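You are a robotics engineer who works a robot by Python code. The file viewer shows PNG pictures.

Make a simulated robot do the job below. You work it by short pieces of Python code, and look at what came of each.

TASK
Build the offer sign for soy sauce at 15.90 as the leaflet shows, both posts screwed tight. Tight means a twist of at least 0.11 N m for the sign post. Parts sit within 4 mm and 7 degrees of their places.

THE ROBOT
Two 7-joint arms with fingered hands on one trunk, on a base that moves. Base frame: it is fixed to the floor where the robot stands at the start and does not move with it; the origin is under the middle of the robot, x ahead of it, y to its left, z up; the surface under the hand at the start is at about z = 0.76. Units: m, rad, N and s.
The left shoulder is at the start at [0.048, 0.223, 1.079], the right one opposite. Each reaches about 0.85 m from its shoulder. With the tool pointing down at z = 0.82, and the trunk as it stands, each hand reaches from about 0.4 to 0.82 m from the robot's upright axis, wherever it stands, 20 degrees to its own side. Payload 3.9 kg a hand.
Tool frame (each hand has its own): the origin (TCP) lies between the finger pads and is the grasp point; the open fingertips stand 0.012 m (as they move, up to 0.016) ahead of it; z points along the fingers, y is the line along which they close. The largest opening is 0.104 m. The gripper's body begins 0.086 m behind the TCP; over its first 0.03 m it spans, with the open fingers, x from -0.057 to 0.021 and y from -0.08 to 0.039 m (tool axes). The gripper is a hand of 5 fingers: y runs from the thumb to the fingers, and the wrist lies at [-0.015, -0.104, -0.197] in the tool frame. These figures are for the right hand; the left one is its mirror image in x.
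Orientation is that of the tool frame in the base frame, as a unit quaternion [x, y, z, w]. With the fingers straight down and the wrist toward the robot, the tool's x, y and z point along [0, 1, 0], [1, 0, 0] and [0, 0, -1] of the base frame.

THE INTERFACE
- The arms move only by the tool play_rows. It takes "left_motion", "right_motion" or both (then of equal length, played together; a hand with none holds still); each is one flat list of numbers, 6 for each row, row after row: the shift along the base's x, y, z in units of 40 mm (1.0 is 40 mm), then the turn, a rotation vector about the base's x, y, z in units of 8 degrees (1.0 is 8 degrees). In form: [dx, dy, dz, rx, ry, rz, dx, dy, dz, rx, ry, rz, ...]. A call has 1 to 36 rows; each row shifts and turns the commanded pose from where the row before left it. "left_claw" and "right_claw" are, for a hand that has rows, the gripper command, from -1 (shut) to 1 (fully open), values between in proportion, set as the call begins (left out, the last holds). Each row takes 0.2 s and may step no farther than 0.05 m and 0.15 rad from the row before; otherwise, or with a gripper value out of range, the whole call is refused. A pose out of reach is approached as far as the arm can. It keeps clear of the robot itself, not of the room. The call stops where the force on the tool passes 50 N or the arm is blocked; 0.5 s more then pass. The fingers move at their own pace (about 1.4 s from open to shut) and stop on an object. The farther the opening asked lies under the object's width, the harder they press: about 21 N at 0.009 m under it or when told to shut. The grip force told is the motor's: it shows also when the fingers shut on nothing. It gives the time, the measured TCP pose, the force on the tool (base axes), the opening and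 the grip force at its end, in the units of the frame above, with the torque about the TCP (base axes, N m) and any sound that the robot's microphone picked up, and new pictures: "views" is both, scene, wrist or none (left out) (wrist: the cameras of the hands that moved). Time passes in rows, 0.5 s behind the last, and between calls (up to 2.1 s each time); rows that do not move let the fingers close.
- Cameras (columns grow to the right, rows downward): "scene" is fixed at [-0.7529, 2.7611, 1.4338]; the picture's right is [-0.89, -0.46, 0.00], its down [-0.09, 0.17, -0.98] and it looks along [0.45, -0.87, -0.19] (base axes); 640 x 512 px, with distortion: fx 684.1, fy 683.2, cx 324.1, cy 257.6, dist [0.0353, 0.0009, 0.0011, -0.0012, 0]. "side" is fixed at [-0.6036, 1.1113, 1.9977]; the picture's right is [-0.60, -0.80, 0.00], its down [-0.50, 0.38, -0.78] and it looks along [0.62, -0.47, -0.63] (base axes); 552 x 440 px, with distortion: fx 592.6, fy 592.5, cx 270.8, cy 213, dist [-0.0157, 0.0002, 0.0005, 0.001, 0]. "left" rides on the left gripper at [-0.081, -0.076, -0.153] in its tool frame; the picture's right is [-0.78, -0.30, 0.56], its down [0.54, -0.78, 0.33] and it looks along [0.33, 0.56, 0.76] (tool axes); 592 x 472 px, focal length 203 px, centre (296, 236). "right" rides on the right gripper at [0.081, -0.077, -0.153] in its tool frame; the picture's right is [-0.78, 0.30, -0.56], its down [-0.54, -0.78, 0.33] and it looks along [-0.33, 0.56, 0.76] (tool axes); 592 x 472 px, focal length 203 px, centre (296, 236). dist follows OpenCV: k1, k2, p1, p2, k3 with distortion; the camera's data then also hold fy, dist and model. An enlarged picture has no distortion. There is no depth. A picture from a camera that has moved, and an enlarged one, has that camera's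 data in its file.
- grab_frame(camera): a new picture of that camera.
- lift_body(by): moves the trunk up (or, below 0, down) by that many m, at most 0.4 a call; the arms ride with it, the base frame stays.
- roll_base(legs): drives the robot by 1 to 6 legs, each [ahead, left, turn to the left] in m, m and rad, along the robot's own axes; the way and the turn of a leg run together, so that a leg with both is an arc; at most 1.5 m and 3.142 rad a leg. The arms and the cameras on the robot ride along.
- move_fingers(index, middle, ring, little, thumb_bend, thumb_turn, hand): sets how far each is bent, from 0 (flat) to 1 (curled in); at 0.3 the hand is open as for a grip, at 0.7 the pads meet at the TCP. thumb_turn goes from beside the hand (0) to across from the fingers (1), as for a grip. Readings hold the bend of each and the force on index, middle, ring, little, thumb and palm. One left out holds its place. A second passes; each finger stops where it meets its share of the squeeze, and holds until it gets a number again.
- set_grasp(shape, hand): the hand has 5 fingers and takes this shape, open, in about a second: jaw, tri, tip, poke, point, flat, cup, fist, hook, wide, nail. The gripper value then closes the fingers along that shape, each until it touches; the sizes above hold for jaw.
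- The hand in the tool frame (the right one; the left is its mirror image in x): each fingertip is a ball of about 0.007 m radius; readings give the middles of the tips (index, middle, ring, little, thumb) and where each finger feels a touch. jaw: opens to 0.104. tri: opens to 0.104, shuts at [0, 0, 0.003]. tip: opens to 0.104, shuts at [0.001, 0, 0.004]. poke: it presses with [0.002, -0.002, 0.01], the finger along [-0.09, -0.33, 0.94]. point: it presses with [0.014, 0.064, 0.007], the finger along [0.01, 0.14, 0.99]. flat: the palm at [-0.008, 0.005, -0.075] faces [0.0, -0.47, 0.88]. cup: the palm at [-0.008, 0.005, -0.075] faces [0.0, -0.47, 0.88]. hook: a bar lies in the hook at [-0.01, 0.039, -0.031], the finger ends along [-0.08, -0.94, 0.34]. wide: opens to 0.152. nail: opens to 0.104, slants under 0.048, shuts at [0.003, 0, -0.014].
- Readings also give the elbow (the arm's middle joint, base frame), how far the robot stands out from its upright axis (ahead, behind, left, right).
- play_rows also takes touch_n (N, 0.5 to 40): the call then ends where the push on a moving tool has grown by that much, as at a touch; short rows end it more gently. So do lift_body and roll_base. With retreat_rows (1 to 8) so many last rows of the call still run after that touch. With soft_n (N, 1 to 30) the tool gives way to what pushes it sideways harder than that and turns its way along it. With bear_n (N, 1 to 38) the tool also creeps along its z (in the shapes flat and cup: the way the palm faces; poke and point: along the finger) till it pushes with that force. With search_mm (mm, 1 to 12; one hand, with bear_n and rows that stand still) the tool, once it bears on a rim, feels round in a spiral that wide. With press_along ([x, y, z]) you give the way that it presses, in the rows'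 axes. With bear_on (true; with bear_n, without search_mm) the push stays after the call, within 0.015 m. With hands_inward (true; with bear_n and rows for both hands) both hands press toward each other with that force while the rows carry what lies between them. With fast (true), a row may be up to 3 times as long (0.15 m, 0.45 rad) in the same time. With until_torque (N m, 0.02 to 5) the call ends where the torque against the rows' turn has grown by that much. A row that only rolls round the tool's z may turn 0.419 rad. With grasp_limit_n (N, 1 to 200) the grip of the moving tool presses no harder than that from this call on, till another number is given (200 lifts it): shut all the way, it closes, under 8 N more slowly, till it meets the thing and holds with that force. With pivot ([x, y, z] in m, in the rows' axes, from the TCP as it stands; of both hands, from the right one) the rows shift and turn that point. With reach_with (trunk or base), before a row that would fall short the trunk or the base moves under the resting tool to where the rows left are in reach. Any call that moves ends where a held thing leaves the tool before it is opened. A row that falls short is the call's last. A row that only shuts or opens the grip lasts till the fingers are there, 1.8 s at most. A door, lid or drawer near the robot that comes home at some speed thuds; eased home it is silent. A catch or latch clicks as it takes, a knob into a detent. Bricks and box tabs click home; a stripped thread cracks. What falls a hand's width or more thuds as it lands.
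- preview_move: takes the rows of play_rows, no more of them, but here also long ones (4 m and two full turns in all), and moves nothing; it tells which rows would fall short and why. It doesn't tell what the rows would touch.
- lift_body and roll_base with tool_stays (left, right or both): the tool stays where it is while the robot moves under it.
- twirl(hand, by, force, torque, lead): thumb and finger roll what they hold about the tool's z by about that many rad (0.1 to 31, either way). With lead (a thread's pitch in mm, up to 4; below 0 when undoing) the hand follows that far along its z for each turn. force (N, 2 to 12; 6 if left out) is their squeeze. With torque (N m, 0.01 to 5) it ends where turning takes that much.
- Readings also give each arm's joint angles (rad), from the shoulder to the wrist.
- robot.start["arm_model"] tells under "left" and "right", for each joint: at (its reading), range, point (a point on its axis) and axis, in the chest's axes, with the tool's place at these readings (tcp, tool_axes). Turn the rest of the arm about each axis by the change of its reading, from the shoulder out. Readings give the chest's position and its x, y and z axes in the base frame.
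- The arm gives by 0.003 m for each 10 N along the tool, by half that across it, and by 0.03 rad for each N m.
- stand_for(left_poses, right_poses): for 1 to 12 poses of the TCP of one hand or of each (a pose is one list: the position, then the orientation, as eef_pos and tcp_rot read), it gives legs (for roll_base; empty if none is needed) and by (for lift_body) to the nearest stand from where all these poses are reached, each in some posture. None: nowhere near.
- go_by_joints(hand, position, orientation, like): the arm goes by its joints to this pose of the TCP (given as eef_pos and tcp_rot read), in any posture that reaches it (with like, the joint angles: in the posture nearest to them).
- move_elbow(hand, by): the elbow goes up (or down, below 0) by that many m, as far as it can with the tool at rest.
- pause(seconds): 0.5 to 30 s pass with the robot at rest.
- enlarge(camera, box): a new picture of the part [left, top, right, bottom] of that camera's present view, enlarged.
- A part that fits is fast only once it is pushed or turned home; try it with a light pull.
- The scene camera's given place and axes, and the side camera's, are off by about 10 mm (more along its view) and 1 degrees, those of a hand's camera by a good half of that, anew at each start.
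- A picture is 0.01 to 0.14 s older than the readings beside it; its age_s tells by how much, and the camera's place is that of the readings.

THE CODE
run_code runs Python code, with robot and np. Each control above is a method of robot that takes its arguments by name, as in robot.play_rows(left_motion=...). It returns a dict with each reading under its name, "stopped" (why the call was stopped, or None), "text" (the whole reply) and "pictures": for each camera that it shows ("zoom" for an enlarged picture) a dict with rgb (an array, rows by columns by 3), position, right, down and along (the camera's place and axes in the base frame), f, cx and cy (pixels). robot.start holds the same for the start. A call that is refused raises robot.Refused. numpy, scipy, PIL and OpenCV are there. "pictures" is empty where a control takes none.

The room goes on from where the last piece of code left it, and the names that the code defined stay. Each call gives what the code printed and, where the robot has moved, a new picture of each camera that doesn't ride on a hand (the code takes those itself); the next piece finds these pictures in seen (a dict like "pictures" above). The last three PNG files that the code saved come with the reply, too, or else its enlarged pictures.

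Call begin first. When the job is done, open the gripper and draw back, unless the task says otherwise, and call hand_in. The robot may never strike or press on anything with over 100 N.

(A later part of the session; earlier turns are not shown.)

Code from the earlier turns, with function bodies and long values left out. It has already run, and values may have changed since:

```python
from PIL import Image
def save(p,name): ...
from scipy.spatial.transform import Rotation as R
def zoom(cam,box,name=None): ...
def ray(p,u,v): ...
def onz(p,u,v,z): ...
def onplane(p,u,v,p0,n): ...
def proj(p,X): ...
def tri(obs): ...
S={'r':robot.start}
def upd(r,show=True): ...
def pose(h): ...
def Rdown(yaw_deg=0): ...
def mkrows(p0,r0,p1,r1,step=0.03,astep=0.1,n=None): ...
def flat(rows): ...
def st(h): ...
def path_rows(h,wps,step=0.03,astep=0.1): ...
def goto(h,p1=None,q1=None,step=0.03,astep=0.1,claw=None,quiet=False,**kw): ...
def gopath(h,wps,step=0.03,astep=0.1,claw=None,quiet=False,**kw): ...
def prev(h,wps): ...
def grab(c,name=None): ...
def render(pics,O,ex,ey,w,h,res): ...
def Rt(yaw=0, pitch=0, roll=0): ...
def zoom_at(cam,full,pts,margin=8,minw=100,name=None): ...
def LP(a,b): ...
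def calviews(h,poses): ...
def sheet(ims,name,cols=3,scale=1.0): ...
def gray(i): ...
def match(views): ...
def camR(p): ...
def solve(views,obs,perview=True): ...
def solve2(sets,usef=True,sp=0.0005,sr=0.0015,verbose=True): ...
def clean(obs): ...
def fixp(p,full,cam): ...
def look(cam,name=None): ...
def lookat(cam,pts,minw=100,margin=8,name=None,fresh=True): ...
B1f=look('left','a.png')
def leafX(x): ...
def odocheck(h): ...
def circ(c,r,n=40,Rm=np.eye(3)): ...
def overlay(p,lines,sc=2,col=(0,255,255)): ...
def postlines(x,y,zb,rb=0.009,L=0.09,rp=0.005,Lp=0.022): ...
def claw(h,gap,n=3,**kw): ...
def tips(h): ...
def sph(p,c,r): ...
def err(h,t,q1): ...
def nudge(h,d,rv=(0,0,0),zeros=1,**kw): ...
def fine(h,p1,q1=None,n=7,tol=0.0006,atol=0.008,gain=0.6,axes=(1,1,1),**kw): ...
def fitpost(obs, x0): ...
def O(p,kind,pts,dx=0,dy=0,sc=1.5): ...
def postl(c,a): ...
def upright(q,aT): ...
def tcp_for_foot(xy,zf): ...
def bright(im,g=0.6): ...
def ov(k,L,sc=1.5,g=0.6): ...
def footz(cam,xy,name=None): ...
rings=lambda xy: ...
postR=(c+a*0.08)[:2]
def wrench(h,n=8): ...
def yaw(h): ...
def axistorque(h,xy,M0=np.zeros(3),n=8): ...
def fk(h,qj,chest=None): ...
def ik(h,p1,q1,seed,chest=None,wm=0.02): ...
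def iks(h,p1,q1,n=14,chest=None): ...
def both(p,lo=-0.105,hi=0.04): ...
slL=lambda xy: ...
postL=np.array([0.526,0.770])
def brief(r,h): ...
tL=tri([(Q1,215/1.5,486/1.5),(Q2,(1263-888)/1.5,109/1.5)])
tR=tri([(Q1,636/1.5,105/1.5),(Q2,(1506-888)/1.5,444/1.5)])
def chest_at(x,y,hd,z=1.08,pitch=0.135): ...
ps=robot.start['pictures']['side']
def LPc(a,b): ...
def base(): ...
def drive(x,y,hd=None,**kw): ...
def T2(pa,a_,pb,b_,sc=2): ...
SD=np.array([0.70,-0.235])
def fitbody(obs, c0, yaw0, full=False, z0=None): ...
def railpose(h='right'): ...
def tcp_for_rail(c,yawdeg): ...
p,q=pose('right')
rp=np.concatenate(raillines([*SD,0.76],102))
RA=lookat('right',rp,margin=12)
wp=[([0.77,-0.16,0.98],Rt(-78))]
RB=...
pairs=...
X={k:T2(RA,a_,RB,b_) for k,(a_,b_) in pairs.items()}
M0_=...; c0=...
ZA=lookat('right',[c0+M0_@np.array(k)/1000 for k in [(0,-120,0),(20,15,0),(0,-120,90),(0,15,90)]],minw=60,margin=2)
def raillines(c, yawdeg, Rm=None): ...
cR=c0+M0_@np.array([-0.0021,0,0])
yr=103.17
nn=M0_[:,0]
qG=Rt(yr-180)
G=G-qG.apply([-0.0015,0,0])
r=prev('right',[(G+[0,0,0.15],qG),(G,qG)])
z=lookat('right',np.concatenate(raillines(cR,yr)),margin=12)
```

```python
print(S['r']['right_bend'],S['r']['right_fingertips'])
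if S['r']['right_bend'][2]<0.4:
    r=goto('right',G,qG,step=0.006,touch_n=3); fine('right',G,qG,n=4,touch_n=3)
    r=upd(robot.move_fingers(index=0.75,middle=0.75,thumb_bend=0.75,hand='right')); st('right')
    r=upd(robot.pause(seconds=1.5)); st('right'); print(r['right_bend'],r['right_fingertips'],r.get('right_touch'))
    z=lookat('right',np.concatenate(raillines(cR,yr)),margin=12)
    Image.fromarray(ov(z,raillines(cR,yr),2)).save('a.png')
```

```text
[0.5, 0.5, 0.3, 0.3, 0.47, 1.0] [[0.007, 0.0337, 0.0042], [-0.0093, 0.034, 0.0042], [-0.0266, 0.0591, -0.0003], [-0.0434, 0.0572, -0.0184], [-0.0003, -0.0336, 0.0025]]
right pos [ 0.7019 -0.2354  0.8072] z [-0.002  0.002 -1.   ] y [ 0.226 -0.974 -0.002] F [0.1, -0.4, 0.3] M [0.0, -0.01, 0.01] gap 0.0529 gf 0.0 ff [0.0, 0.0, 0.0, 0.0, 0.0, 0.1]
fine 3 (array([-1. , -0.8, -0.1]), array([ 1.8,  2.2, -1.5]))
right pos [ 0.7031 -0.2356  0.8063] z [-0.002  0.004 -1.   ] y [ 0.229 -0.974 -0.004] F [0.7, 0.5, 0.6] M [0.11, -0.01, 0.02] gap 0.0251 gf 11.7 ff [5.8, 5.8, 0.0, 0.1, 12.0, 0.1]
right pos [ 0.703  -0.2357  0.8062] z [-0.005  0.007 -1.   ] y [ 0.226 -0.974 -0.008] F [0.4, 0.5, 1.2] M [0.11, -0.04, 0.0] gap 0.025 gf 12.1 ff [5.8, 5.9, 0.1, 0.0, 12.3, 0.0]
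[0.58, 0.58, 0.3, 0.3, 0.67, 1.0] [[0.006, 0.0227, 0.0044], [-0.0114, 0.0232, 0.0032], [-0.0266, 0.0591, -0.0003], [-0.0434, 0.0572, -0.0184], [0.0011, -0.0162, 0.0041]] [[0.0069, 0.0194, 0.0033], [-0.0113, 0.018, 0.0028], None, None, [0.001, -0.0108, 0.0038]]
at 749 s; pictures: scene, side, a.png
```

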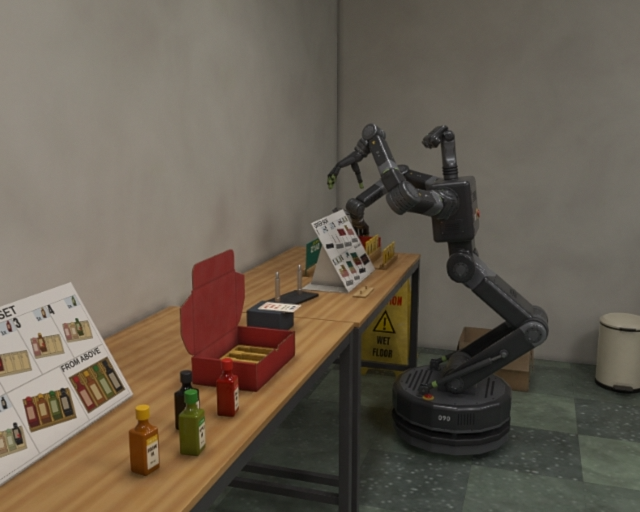

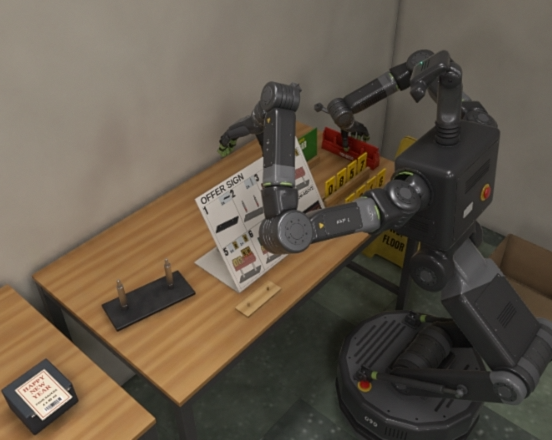

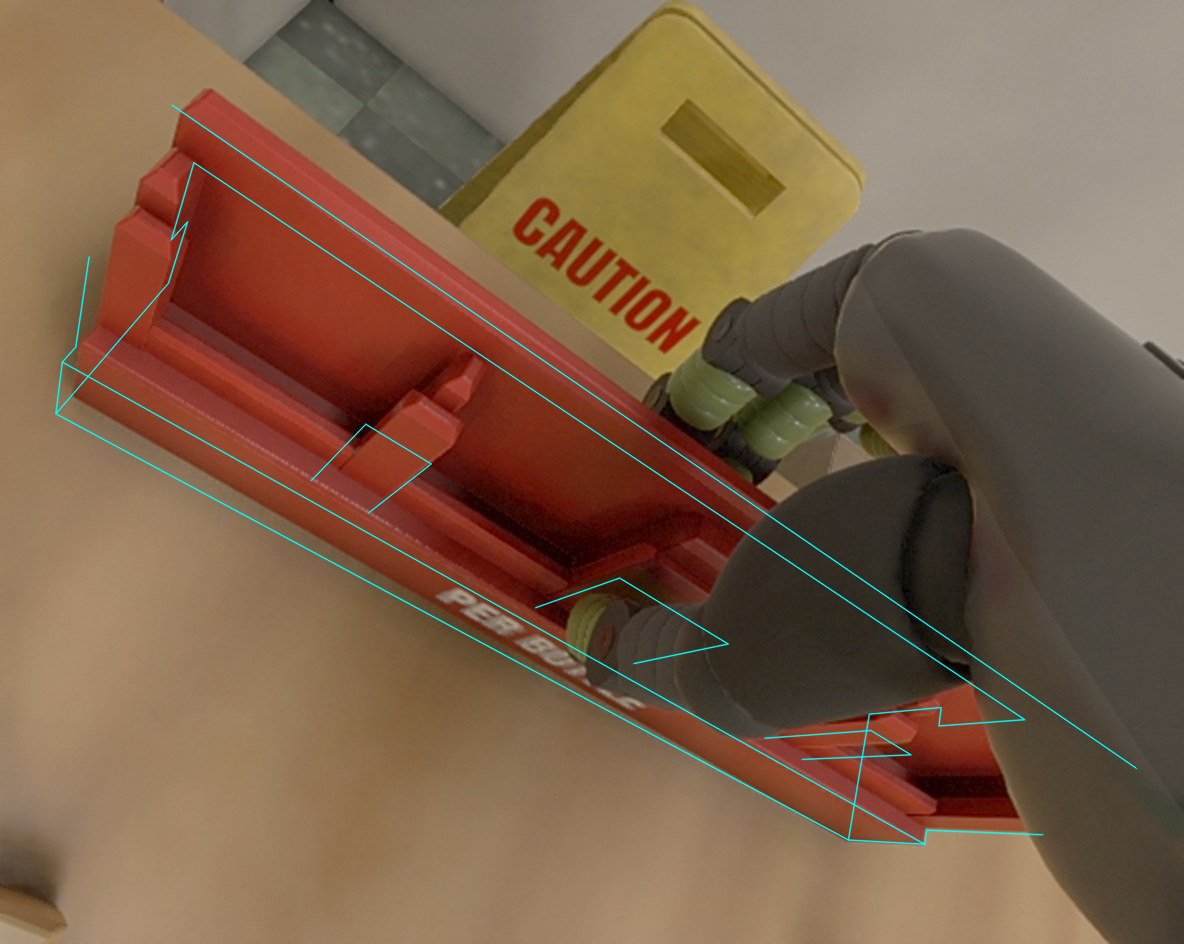

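```python
p,q=pose('right'); railT=(q.inv().apply(cR-nn*0.0035-p), q.inv()*R.from_euler('z',yr,degrees=True))
goto('right',p+[0,0,0.025],None,step=0.004)
r=upd(robot.pause(seconds=0.7)); print(r['right_mean force'],r['right_fingertips'],r.get('right_touch'))
c_,M_=railpose(); z=lookat('right',np.concatenate(raillines(c_,0,M_)),margin=12); i1=ov(z,raillines(c_,0,M_),1.5)
wp=[(p+[0,-0.01,0.21],q),([0.66,-0.25,1.03],Rt(-30)),([0.58,-0.25,1.05],Rt(10))]
r=prev('right',wp)
if 'every row' in r['text'] and S['r']['right_finger_gap']>0.02:
    gopath('right',wp,step=0.012,astep=0.06)
    r=upd(robot.pause(seconds=0.7)); print(r['right_mean force'],r['right_fingertips'],r.get('right_touch'))
    c_,M_=railpose(); z=lookat('right',np.concatenate(raillines(c_,0,M_)),margin=12)
    sheet([i1,ov(z,raillines(c_,0,M_),1.5)],'a.png',2)
```

```text
right pos [ 0.7033 -0.2347  0.8323] z [-0.005  0.006 -1.   ] y [ 0.226 -0.974 -0.006] F [0.3, 0.0, -2.2] M [0.01, 0.01, -0.01] gap 0.0251 gf 11.9 ff [5.9, 5.7, 0.0, 0.0, 11.6, 0.1]
[-0.13, -0.2, -2.56] [[0.006, 0.0227, 0.0044], [-0.0114, 0.0232, 0.0032], [-0.0266, 0.0591, -0.0003], [-0.0434, 0.0572, -0.0184], [0.0011, -0.0162, 0.0041]] [[0.0074, 0.0189, 0.0042], [-0.0113, 0.018, 0.0028], None, None, [0.0005, -0.0109, 0.0035]]
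every row is in reach
right fingertips at the last pose, as now bent (base frame): [[0.602, -0.239, 1.045], [0.605, -0.257, 1.046], [0.643, -0.266, 1.049], [0.644, -0.282, 1.068], [0.564, -0.252, 1.045]]
right pos [ 0.579  -0.2503  1.0491] z [ 0.001  0.004 -1.   ] y [0.983 0.184 0.002] F [-0.3, -0.7, -2.6] M [0.03, 0.02, 0.01] gap 0.0251 gf 11.9 ff [5.9, 5.6, 0.1, 0.0, 11.7, 0.0]
[0.6, 0.06, -2.32] [[0.006, 0.0227, 0.0044], [-0.0114, 0.0232, 0.0032], [-0.0266, 0.0591, -0.0003], [-0.0434, 0.0572, -0.0184], [0.0011, -0.0162, 0.0041]] [[0.0076, 0.0194, 0.0036], [-0.0115, 0.0181, 0.0028], None, None, [0.0014, -0.0105, 0.0033]]
at 769 s; pictures: scene, side, a.png
```

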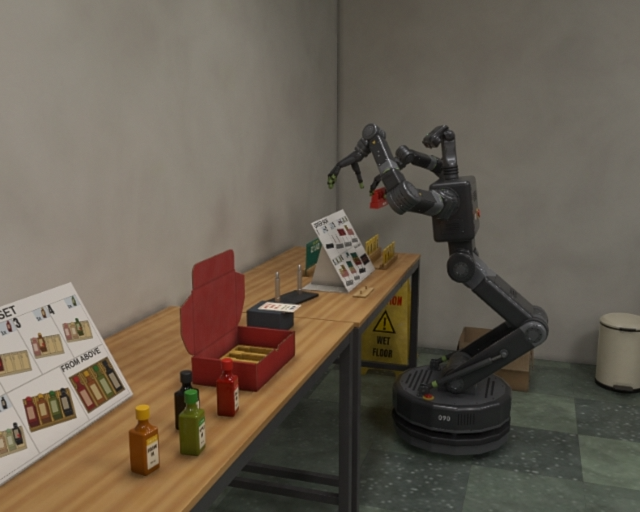

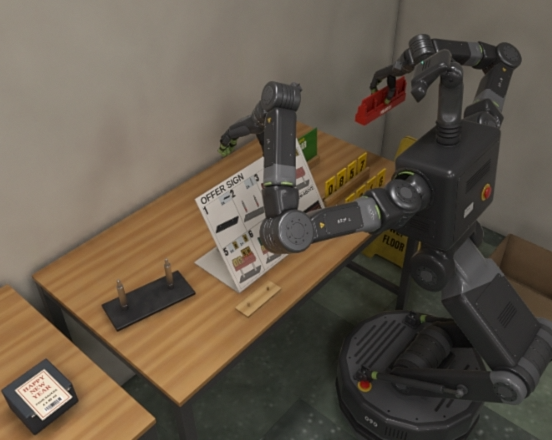

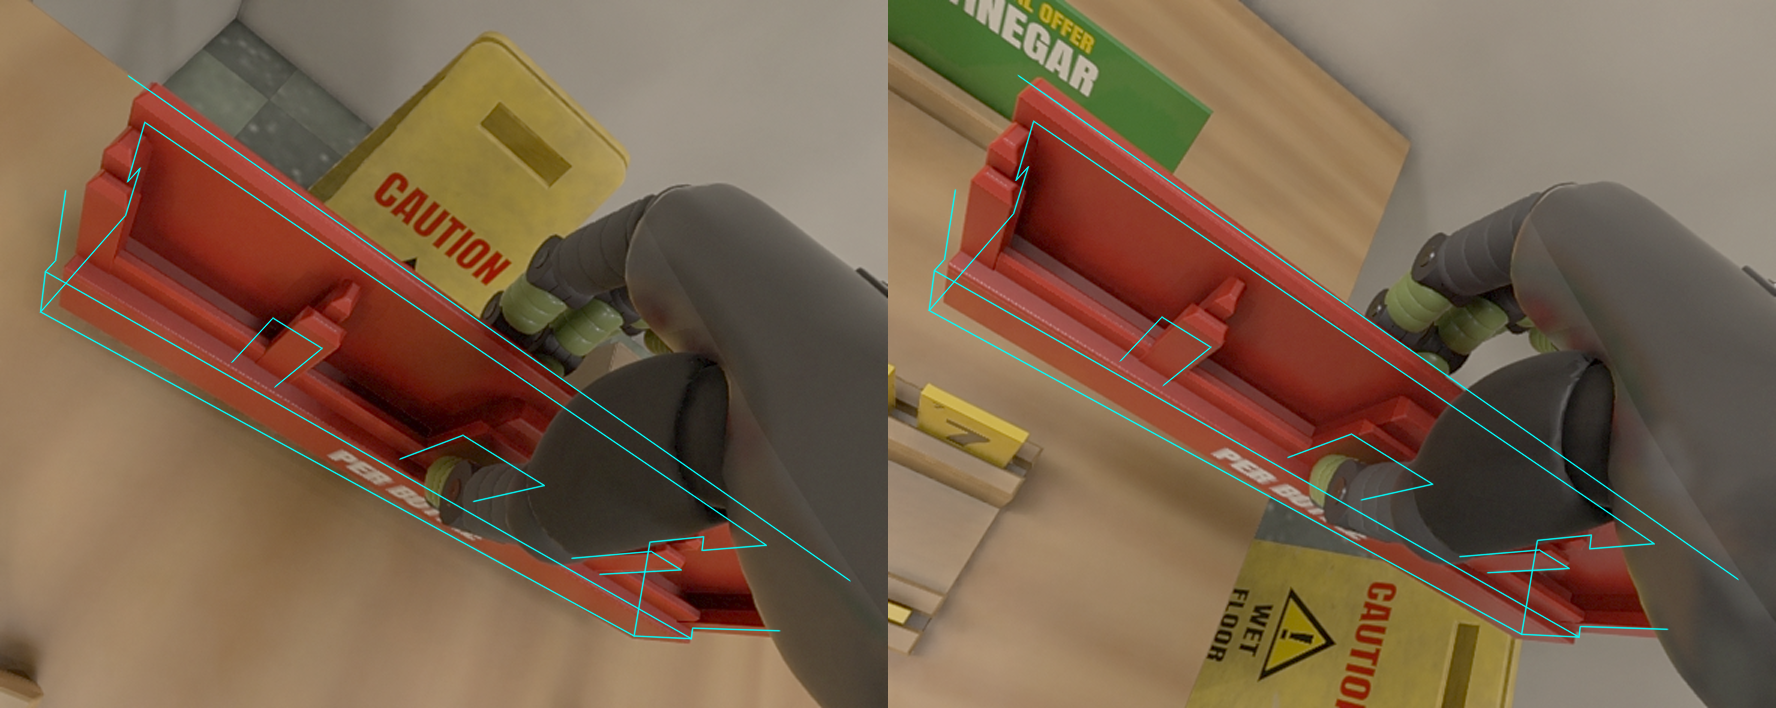

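```python
print('table1 front-left corner',onz(ps,181,403,0.76),'back-left',onz(ps,34,274,0.76),'table2 front-right',onz(ps,156,420,0.76))
print(onz(B1f,395,471,0.76),onz(B1f,266,164,0.76),onz(B1f,591,436,0.76))
```

```text
table1 front-left corner [0.1772 0.7956 0.76  ] back-left [0.8171 0.9259 0.76  ] table2 front-right [0.1726 0.8652 0.76  ]
[0.1919 0.7996 0.76  ] [0.829  0.9234 0.76  ] [0.2254 0.6147 0.76  ]
at 769 s; pictures: none, as the robot has not moved
```

```python
p,q=pose('right'); goto('right',p+[0,0,0.05],None,step=0.012)
drive(0.0,-0.06); drive(-0.13,0.68,-3)
st('right'); st('left'); print(S['r']['right_fingertips'],S['r'].get('right_touch'))
```

```text
right pos [ 0.5809 -0.2509  1.0992] z [-0.002  0.004 -1.   ] y [ 0.984  0.18  -0.001] F [0.0, -0.3, -1.9] M [0.05, 0.0, -0.01] gap 0.0251 gf 11.8 ff [6.0, 5.6, 0.0, 0.0, 11.7, 0.1]
base [-0.0029 -0.0656  0.215 ] [0.469, 0.415, 0.602, 0.592]
base [-0.1252  0.6872 -0.06  ] [0.47, 0.414, 0.602, 0.592]
right pos [0.2525 0.3903 1.0987] z [ 0.     0.003 -1.   ] y [ 0.996 -0.086 -0.   ] F [-0.3, 1.2, -3.0] M [0.0, 0.04, 0.0] gap 0.0251 gf 11.7 ff [5.9, 5.6, 0.1, 0.1, 11.5, 0.1]
left pos [0.2926 1.0387 1.1609] z [ 0.003 -0.005 -1.   ] y [0.994 0.106 0.003] F [-0.4, -0.2, 0.1] M [0.04, -0.01, -0.01] gap 0.0964 gf 0.1 ff [0.1, 0.2, 0.1, 0.0, 0.1, 0.0]
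[[0.006, 0.0227, 0.0044], [-0.0114, 0.0232, 0.0032], [-0.0266, 0.0591, -0.0003], [-0.0434, 0.0572, -0.0184], [0.0011, -0.0162, 0.0041]] [[0.0068, 0.0187, 0.0046], [-0.011, 0.018, 0.0034], None, None, [0.0006, -0.0109, 0.0038]]
at 781 s; pictures: scene, side
```

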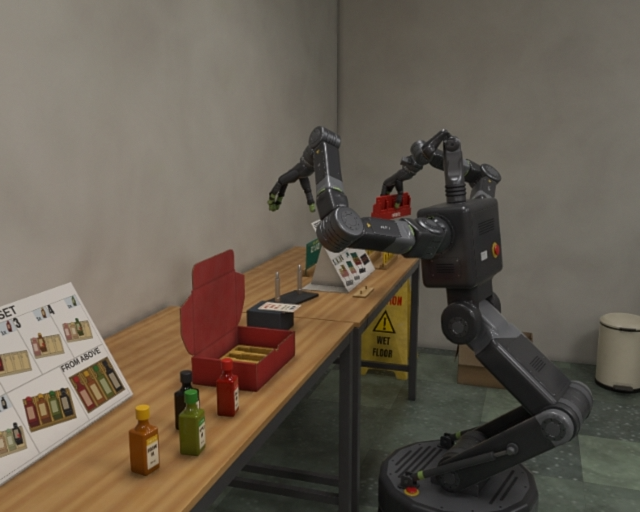

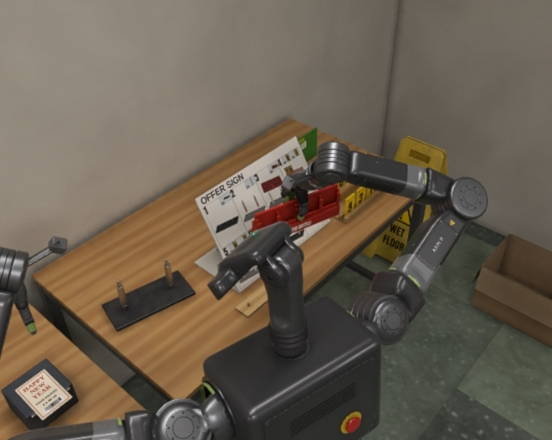

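```python
claw('left',0.02,n=3)
qO=Rt(-30,45); pO=np.array([0.42,0.92,0.91])
wp=[([0.38,0.95,1.02],Rt(-15,20)),(pO,qO)]
r=prev('left',wp)
if 'every row' in r['text']:
    gopath('left',wp,step=0.02); print(S['r']['left_elbow'],S['r']['left_joint angles'])
sc=(tL[0]+tR[0])/2; dv=tL[0]-tR[0]; ys=np.degrees(np.arctan2(dv[1],dv[0]))+90; print(sc,ys)
wp=[([0.36,0.62,1.12],None),tcp_for_rail([0.48,0.69,1.08],ys)]
r=prev('right',wp)
if 'every row' in r['text']:
    gopath('right',wp,step=0.015); upd(robot.pause(seconds=0.7))
    c_,M_=railpose(); rl=raillines(c_,0,M_)
    look('left','b.png')
    z=lookat('right',np.concatenate(rl),margin=12); z2=lookat('left',np.concatenate(rl),margin=12)
    Image.fromarray(ov(z,[],2)).save('a.png'); Image.fromarray(ov(z2,[],2)).save('c.png')
```

```text
left pos [0.2936 1.0414 1.1594] z [ 0.    -0.006 -1.   ] y [ 0.994  0.106 -0.   ] F [0.1, -0.3, 0.6] M [0.01, 0.0, 0.02] gap 0.0225 gf 0.1 ff [0.0, 0.0, 0.0, 0.0, 0.0, 0.2]
every row is in reach
left fingertips at the last pose, as now bent (base frame): [[0.43, 0.907, 0.92], [0.438, 0.922, 0.92], [0.444, 0.938, 0.923], [0.446, 0.954, 0.933], [0.411, 0.925, 0.896]]
left pos [0.4192 0.9207 0.9111] z [ 0.614 -0.354 -0.706] y [ 0.61  -0.354  0.709] F [0.5, -0.6, -0.6] M [-0.01, -0.04, 0.01] gap 0.0225 gf 0.0 ff [0.0, 0.0, 0.0, 0.1, 0.0, 0.1]
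[0.0093, 1.2266, 1.0399] [0.942, 1.415, -1.112, 2.094, -0.501, -0.22, 1.866]
[0.5229 0.6991 0.8837] 177.1229015800074
every row is in reach
right fingertips at the last pose, as now bent (base frame): [[0.498, 0.696, 1.123], [0.497, 0.678, 1.124], [0.532, 0.66, 1.127], [0.53, 0.645, 1.146], [0.459, 0.692, 1.123]]
right pos [0.4743 0.6908 1.1272] z [-0.007  0.002 -1.   ] y [ 0.999 -0.052 -0.007] F [0.6, -0.4, -1.9] M [0.0, 0.0, -0.01] gap 0.0251 gf 11.7 ff [6.0, 5.5, 0.0, 0.1, 11.5, 0.0]
at 797 s; pictures: scene, side, b.png, a.png, c.png
```

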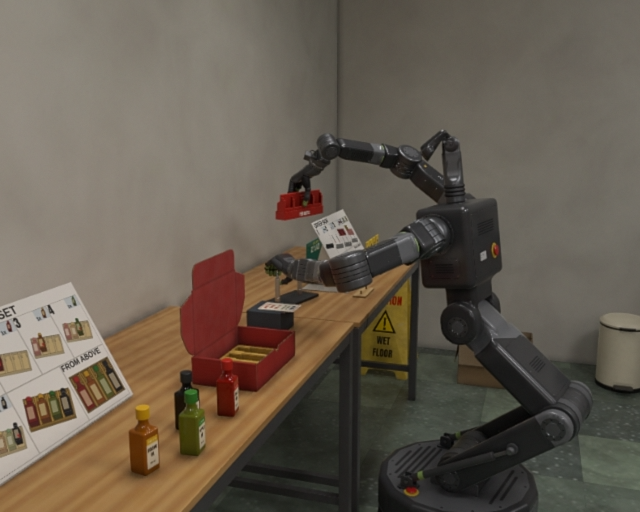

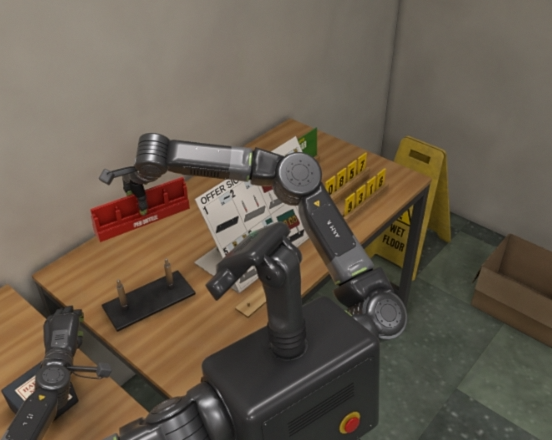

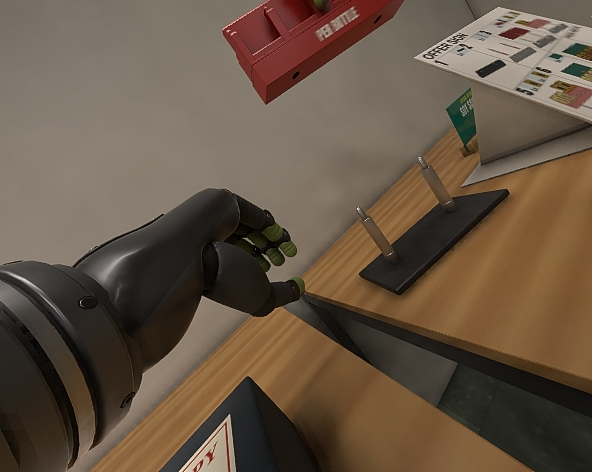

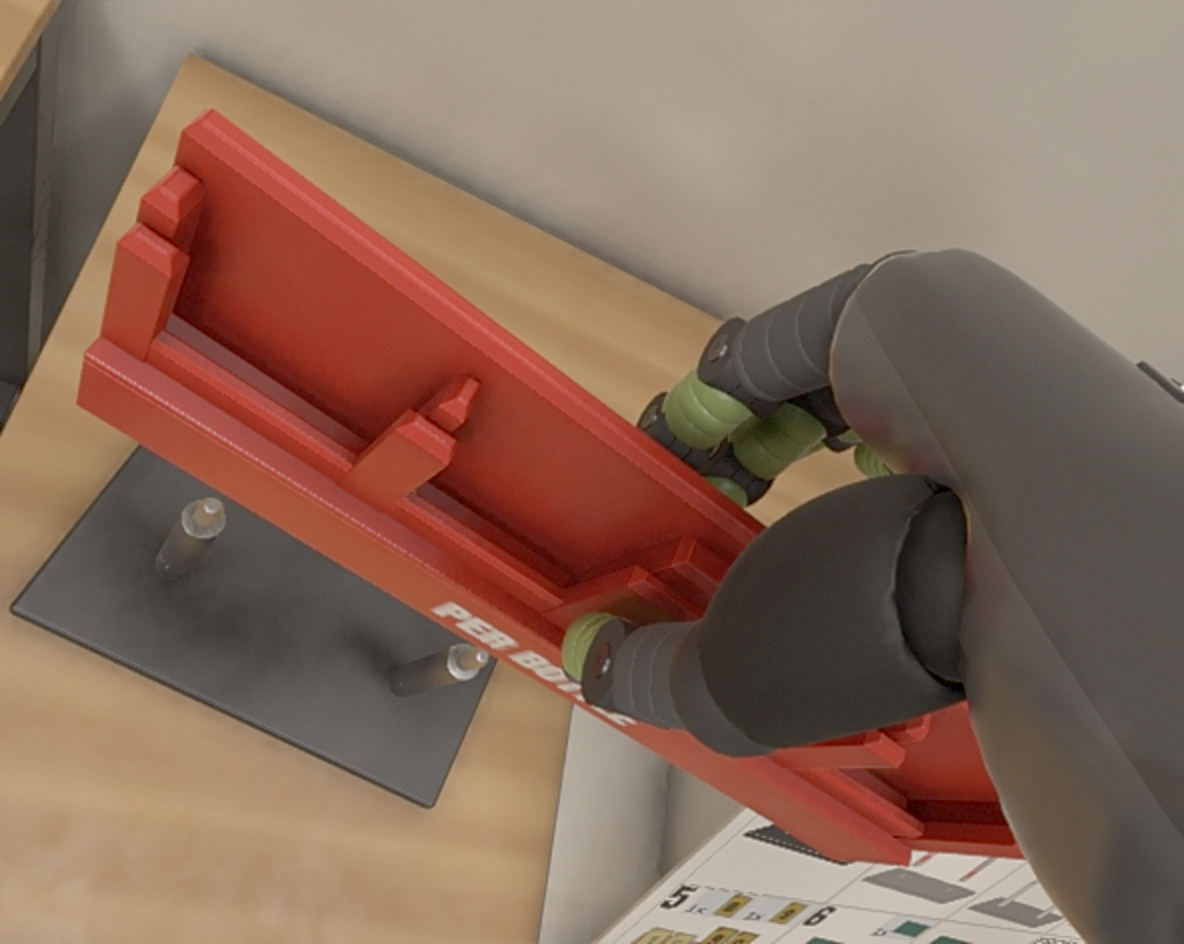

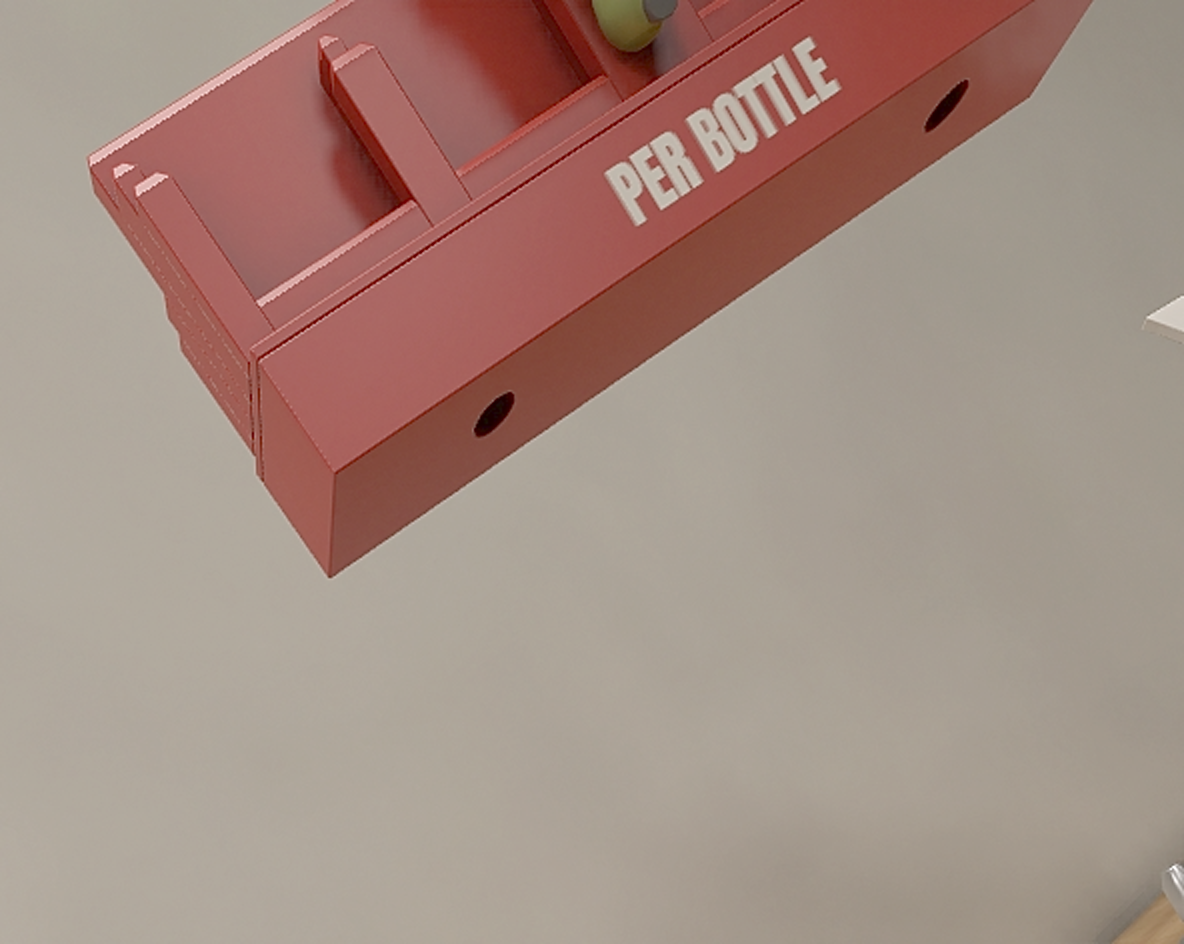

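```python
obs=[(z2,(19.3,-116.5,0),334,472,2),(z2,(-19.3,-116.5,0),330,578,2),(z2,(-19.3,116.5,0),1029,97,2),(z2,(0,-70,0),494,414,2),(z2,(0,70,0),946,106,2),(z2,(19.3,-116.5,28),252,350,2),(z2,(0,-116.5,86),88,158,2),
     (z,(19.3,-116.5,0),77,404,2),(z,(19.3,-116.5,28),86,352,2),(z,(-1,-116.5,86),211,109,2),(z,(19.3,116.5,28),908,862,2)]
c1,y1,M1=fitbody(obs,c_,177,full=True)
p,q=pose('right'); railT=(q.inv().apply(c1-p), q.inv()*R.from_matrix(M1)); print(railT[0],railT[1].as_matrix())
for k in ((334,472),(330,578),(1029,97),(494,414),(946,106),(474,432),(514,396)): print(((onplane(z2,(k[0]+.5)/2-.5,(k[1]+.5)/2-.5,c1,M1[:,2])-c1)@M1*1000).round(1))
pp=[[*postL,0.85],[*postL,0.89],[*postR,0.85],[*postR,0.89]]
Q1=lookat('left',pp,margin=10,minw=100); Q2=lookat('right',pp,margin=10,minw=100)
sheet([ov(k,[circ(t_[0],0.003) for t_ in(tL,tR)]) for k in (Q1,Q2)],'a.png',2)
sheet([ov(k,raillines(c1,0,M1)) for k in (z,z2)],'b.png',2)
```

```text
res [0.7 1.1 1.2 0.4 0.8 0.8 0.7 0.7 0.  1.1 0.1]
c [0.4806 0.688  1.078 ] yaw 175.21 tilt deg [ 0.7116 -1.9338]
[-0.0021  0.0063  0.0489] [[ 0.0314 -0.9994 -0.0129]
 [-0.9987 -0.0309 -0.0402]
 [ 0.0397  0.0142 -0.9991]]
[  19.3 -117.3    0. ]
[ -21.7 -116.5   -0. ]
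[-20.2 115.7  -0. ]
[  0.8 -70.1  -0. ]
[ 1.5 69.3  0. ]
[ -0.9 -75.6   0. ]
[  2.6 -64.7   0. ]
at 797 s; pictures: a.png, b.png
```

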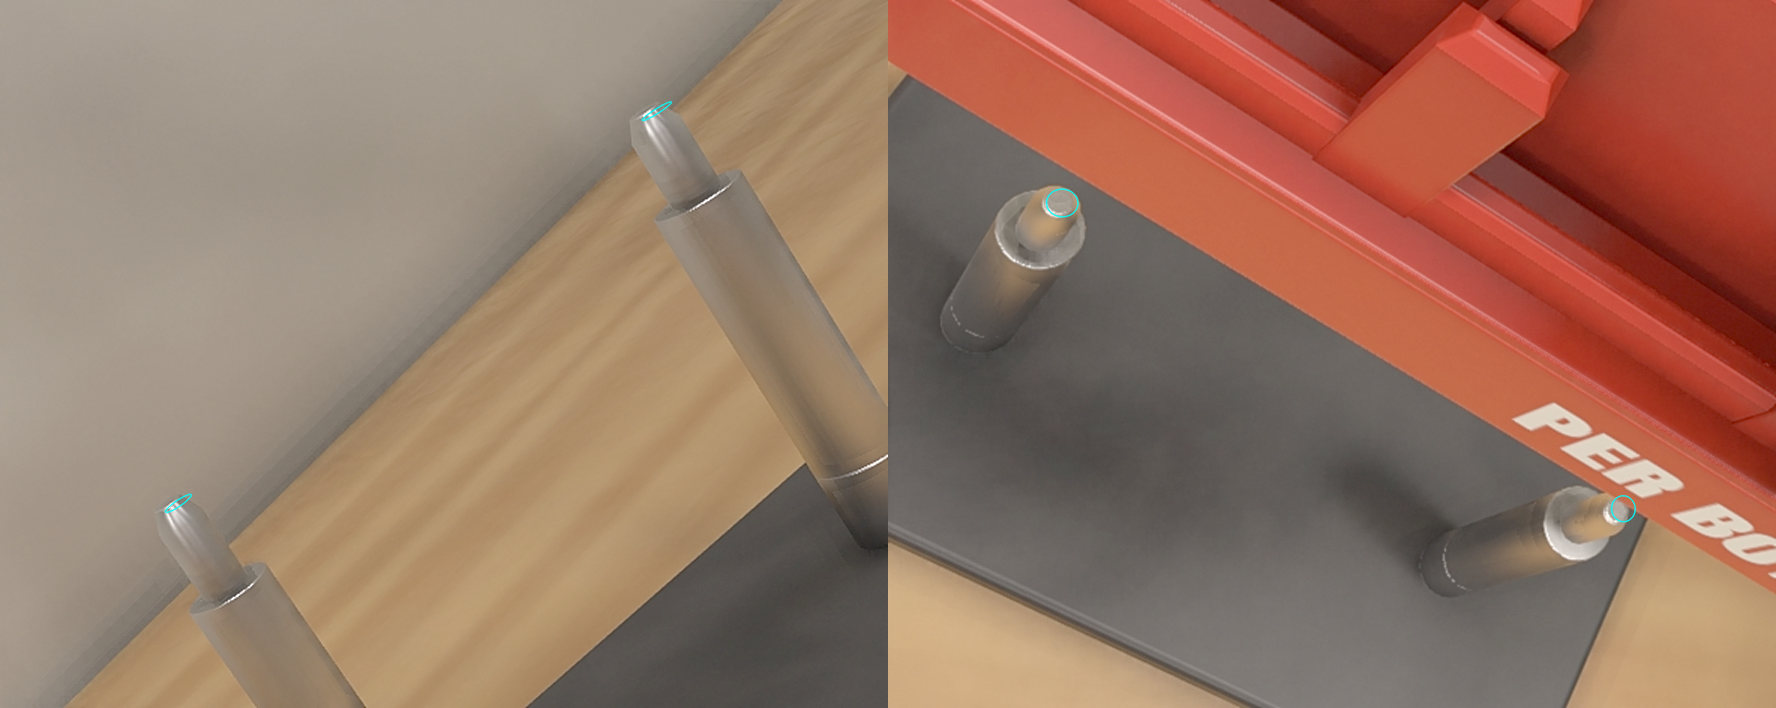

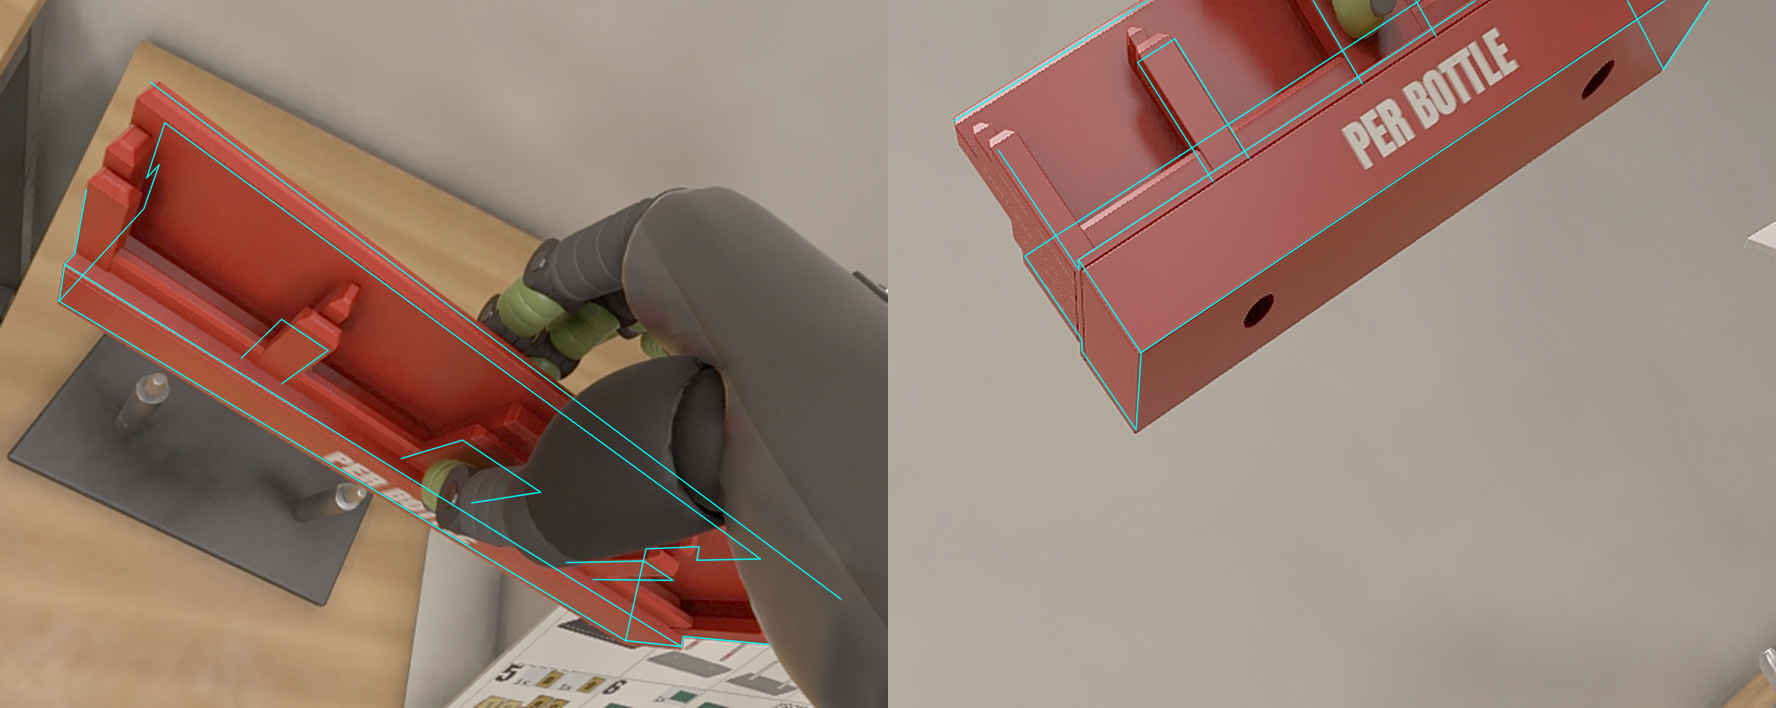

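```python
tL2=tri([(Q1,177/1.5,503/1.5),(Q2,(1061-888)/1.5,203/1.5)]); tR2=tri([(Q1,652/1.5,110/1.5),(Q2,(1618-888)/1.5,512/1.5)]); print(tL2,tR2)
pinL=(tL[0]+tL2[0])/2; pinR=(tR[0]+tR2[0])/2
sc=(pinL+pinR)/2; dv=pinL-pinR; ys=np.degrees(np.arctan2(dv[1],dv[0]))+90; print(sc,ys)
Ms=R.from_euler('z',ys,degrees=True).as_matrix()
cS=sc-Ms@np.array([0.0011,-0.0004,0])
goto('right',*tcp_for_rail([cS[0],cS[1],0.94],ys),step=0.015,astep=0.02)
t,qq=tcp_for_rail([cS[0],cS[1],0.892],ys)
goto('right',t,qq,step=0.006,touch_n=3); fine('right',t,qq,n=5,atol=0.006); upd(robot.pause(seconds=0.7))
c_,M_=railpose(); rl=raillines(c_,0,M_); print(c_,M_)
z=lookat('right',np.concatenate(rl),margin=12); z2=lookat('left',np.concatenate(rl+[np.array([pinL,pinR])-[0,0,0.04]]),margin=8)
pins=[circ(pinL,0.003),circ(pinR,0.003)]
Image.fromarray(ov(z,rl+pins,2)).save('a.png'); Image.fromarray(ov(z2,rl+pins,2)).save('c.png')
```

```text
(array([0.5263, 0.7697, 0.8841]), [0.11, 0.11]) (array([0.5181, 0.6301, 0.8842]), [0.49, 0.49])
[0.5226 0.6995 0.8839] 176.88392000978308
right pos [0.519  0.7029 0.9897] z [-0.038 -0.015 -0.999] y [ 0.999 -0.023 -0.038] F [-0.5, -0.6, -2.1] M [0.01, 0.0, 0.02] gap 0.0251 gf 11.1 ff [6.0, 5.5, 0.0, 0.1, 11.5, 0.1]
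right pos [0.5198 0.7015 0.9402] z [-0.04  -0.014 -0.999] y [ 0.999 -0.023 -0.039] F [0.9, -0.2, -1.8] M [0.0, 0.01, 0.04] gap 0.0251 gf 11.6 ff [6.0, 5.5, 0.0, 0.0, 11.5, 0.1]
fine 1 (array([-0.5, -0.1,  0.3]), array([-1.7, -0.7,  0.7]))
[0.5233 0.6988 0.8923] [[-0.9986 -0.0537 -0.0007]
 [ 0.0537 -0.9986  0.0017]
 [-0.0008  0.0016  1.    ]]
at 803 s; pictures: scene, side, a.png, c.png
```

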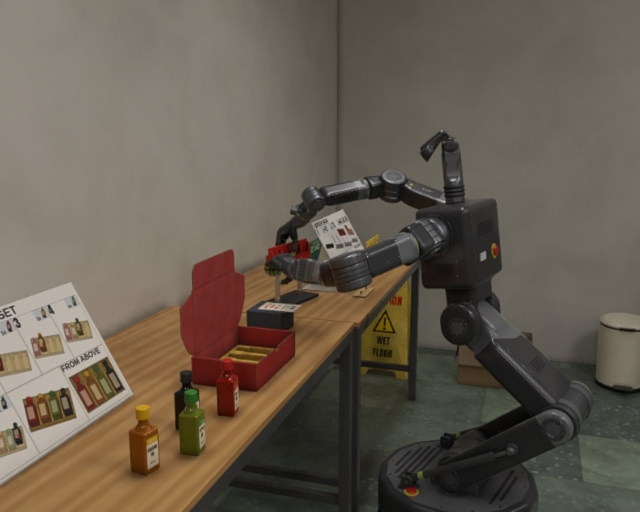

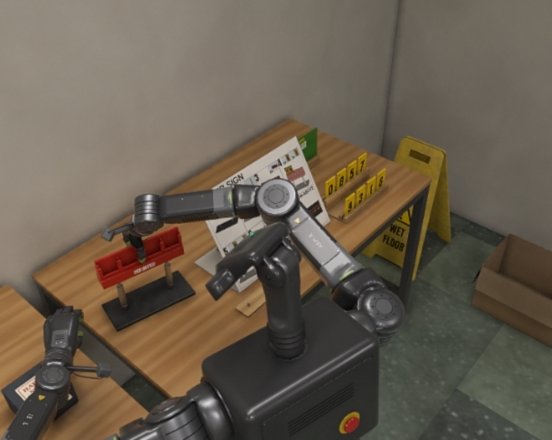

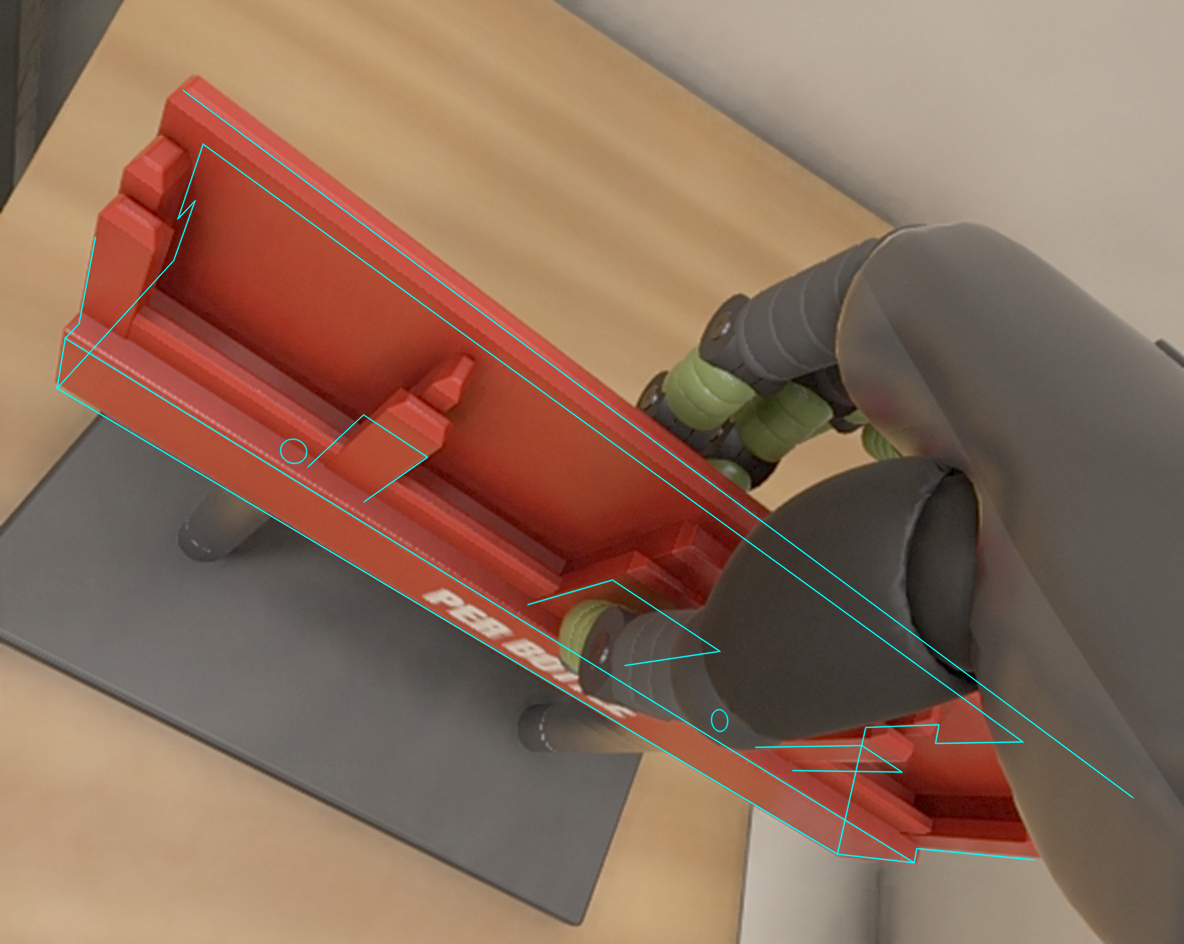

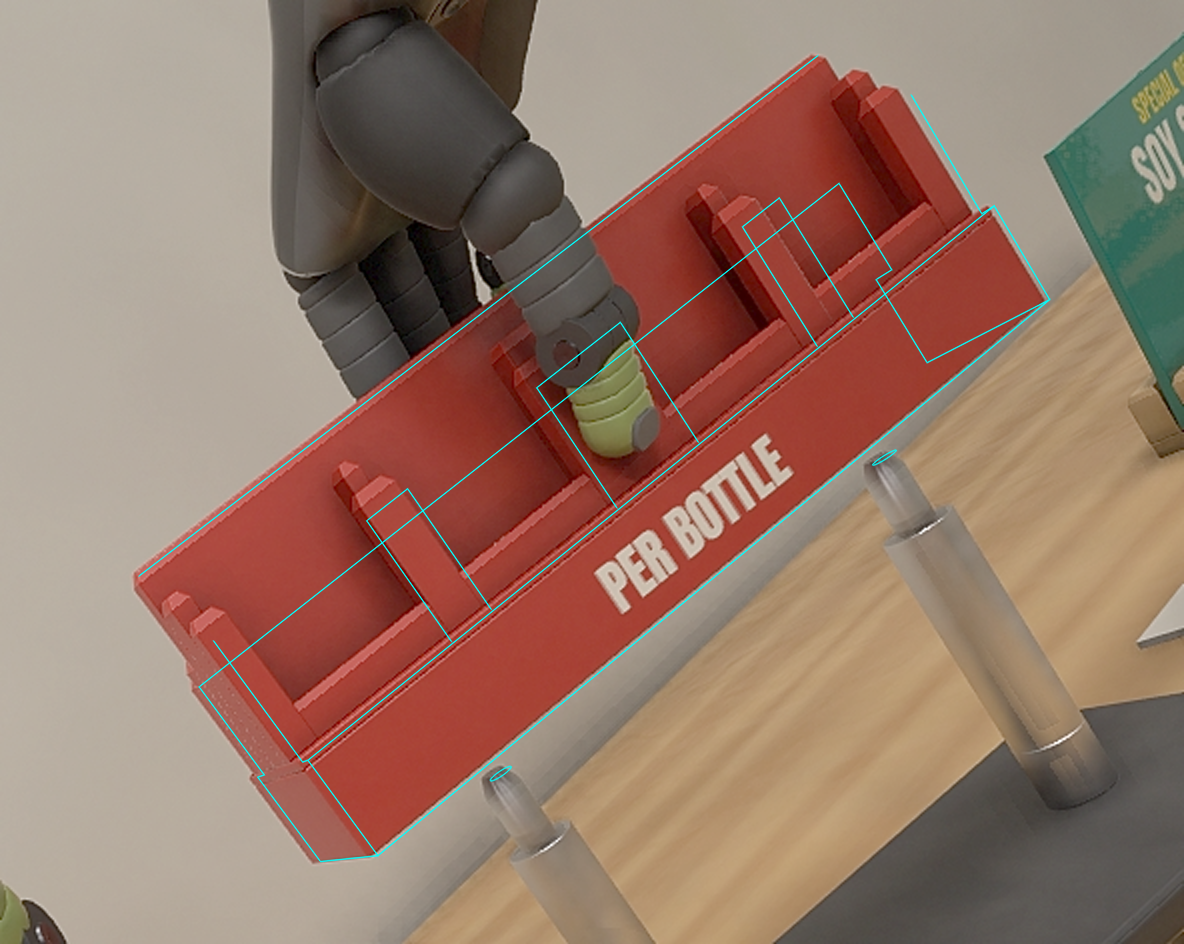

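```python
t,qq=tcp_for_rail([cS[0],cS[1],0.8865],ys)
goto('right',t,None,step=0.002,touch_n=3); fine('right',t,None,n=4,touch_n=3)
p,q=pose('right')
r=goto('right',p+[0,0,-0.028],None,step=0.002,touch_n=5)
r=upd(robot.pause(seconds=0.7)); print(r['right_mean force'],r['right_moment'])
c_,M_=railpose(); rl=raillines(c_,0,M_); print(c_,M_)
z2=lookat('left',np.concatenate(rl+[np.array([pinL,pinR])-[0,0,0.04]]),margin=8)
Image.fromarray(ov(z2,rl+pins,2)).save('c.png')
```

```text
right pos [0.5189 0.7017 0.9362] z [-0.04  -0.014 -0.999] y [ 0.999 -0.023 -0.039] F [1.0, 0.7, -1.5] M [-0.01, 0.0, 0.01] gap 0.0251 gf 11.5 ff [6.1, 5.5, 0.0, 0.0, 11.5, 0.0]
fine 1 (array([0. , 0.1, 0.4]), array([0., 0., 0.]))
STOPPED: stopped in row 15 (right hand): the force on the tool changed by as much as was asked; the commanded pose now lies on the row's line, as far along as the tool got
right pos [0.5199 0.702  0.9128] z [-0.04  -0.014 -0.999] y [ 0.999 -0.023 -0.039] F [0.3, -0.8, -0.8] M [0.04, 0.01, 0.02] gap 0.025 gf 12.1 ff [6.1, 6.1, 0.0, 0.0, 11.9, 0.0]
[0.42, -0.43, -0.91] [-0.03, 0.01, 0.02]
[0.5241 0.6989 0.8638] [[-0.9986 -0.0537 -0.0007]
 [ 0.0537 -0.9986  0.0017]
 [-0.0008  0.0016  1.    ]]
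at 809 s; pictures: scene, side, c.png
```

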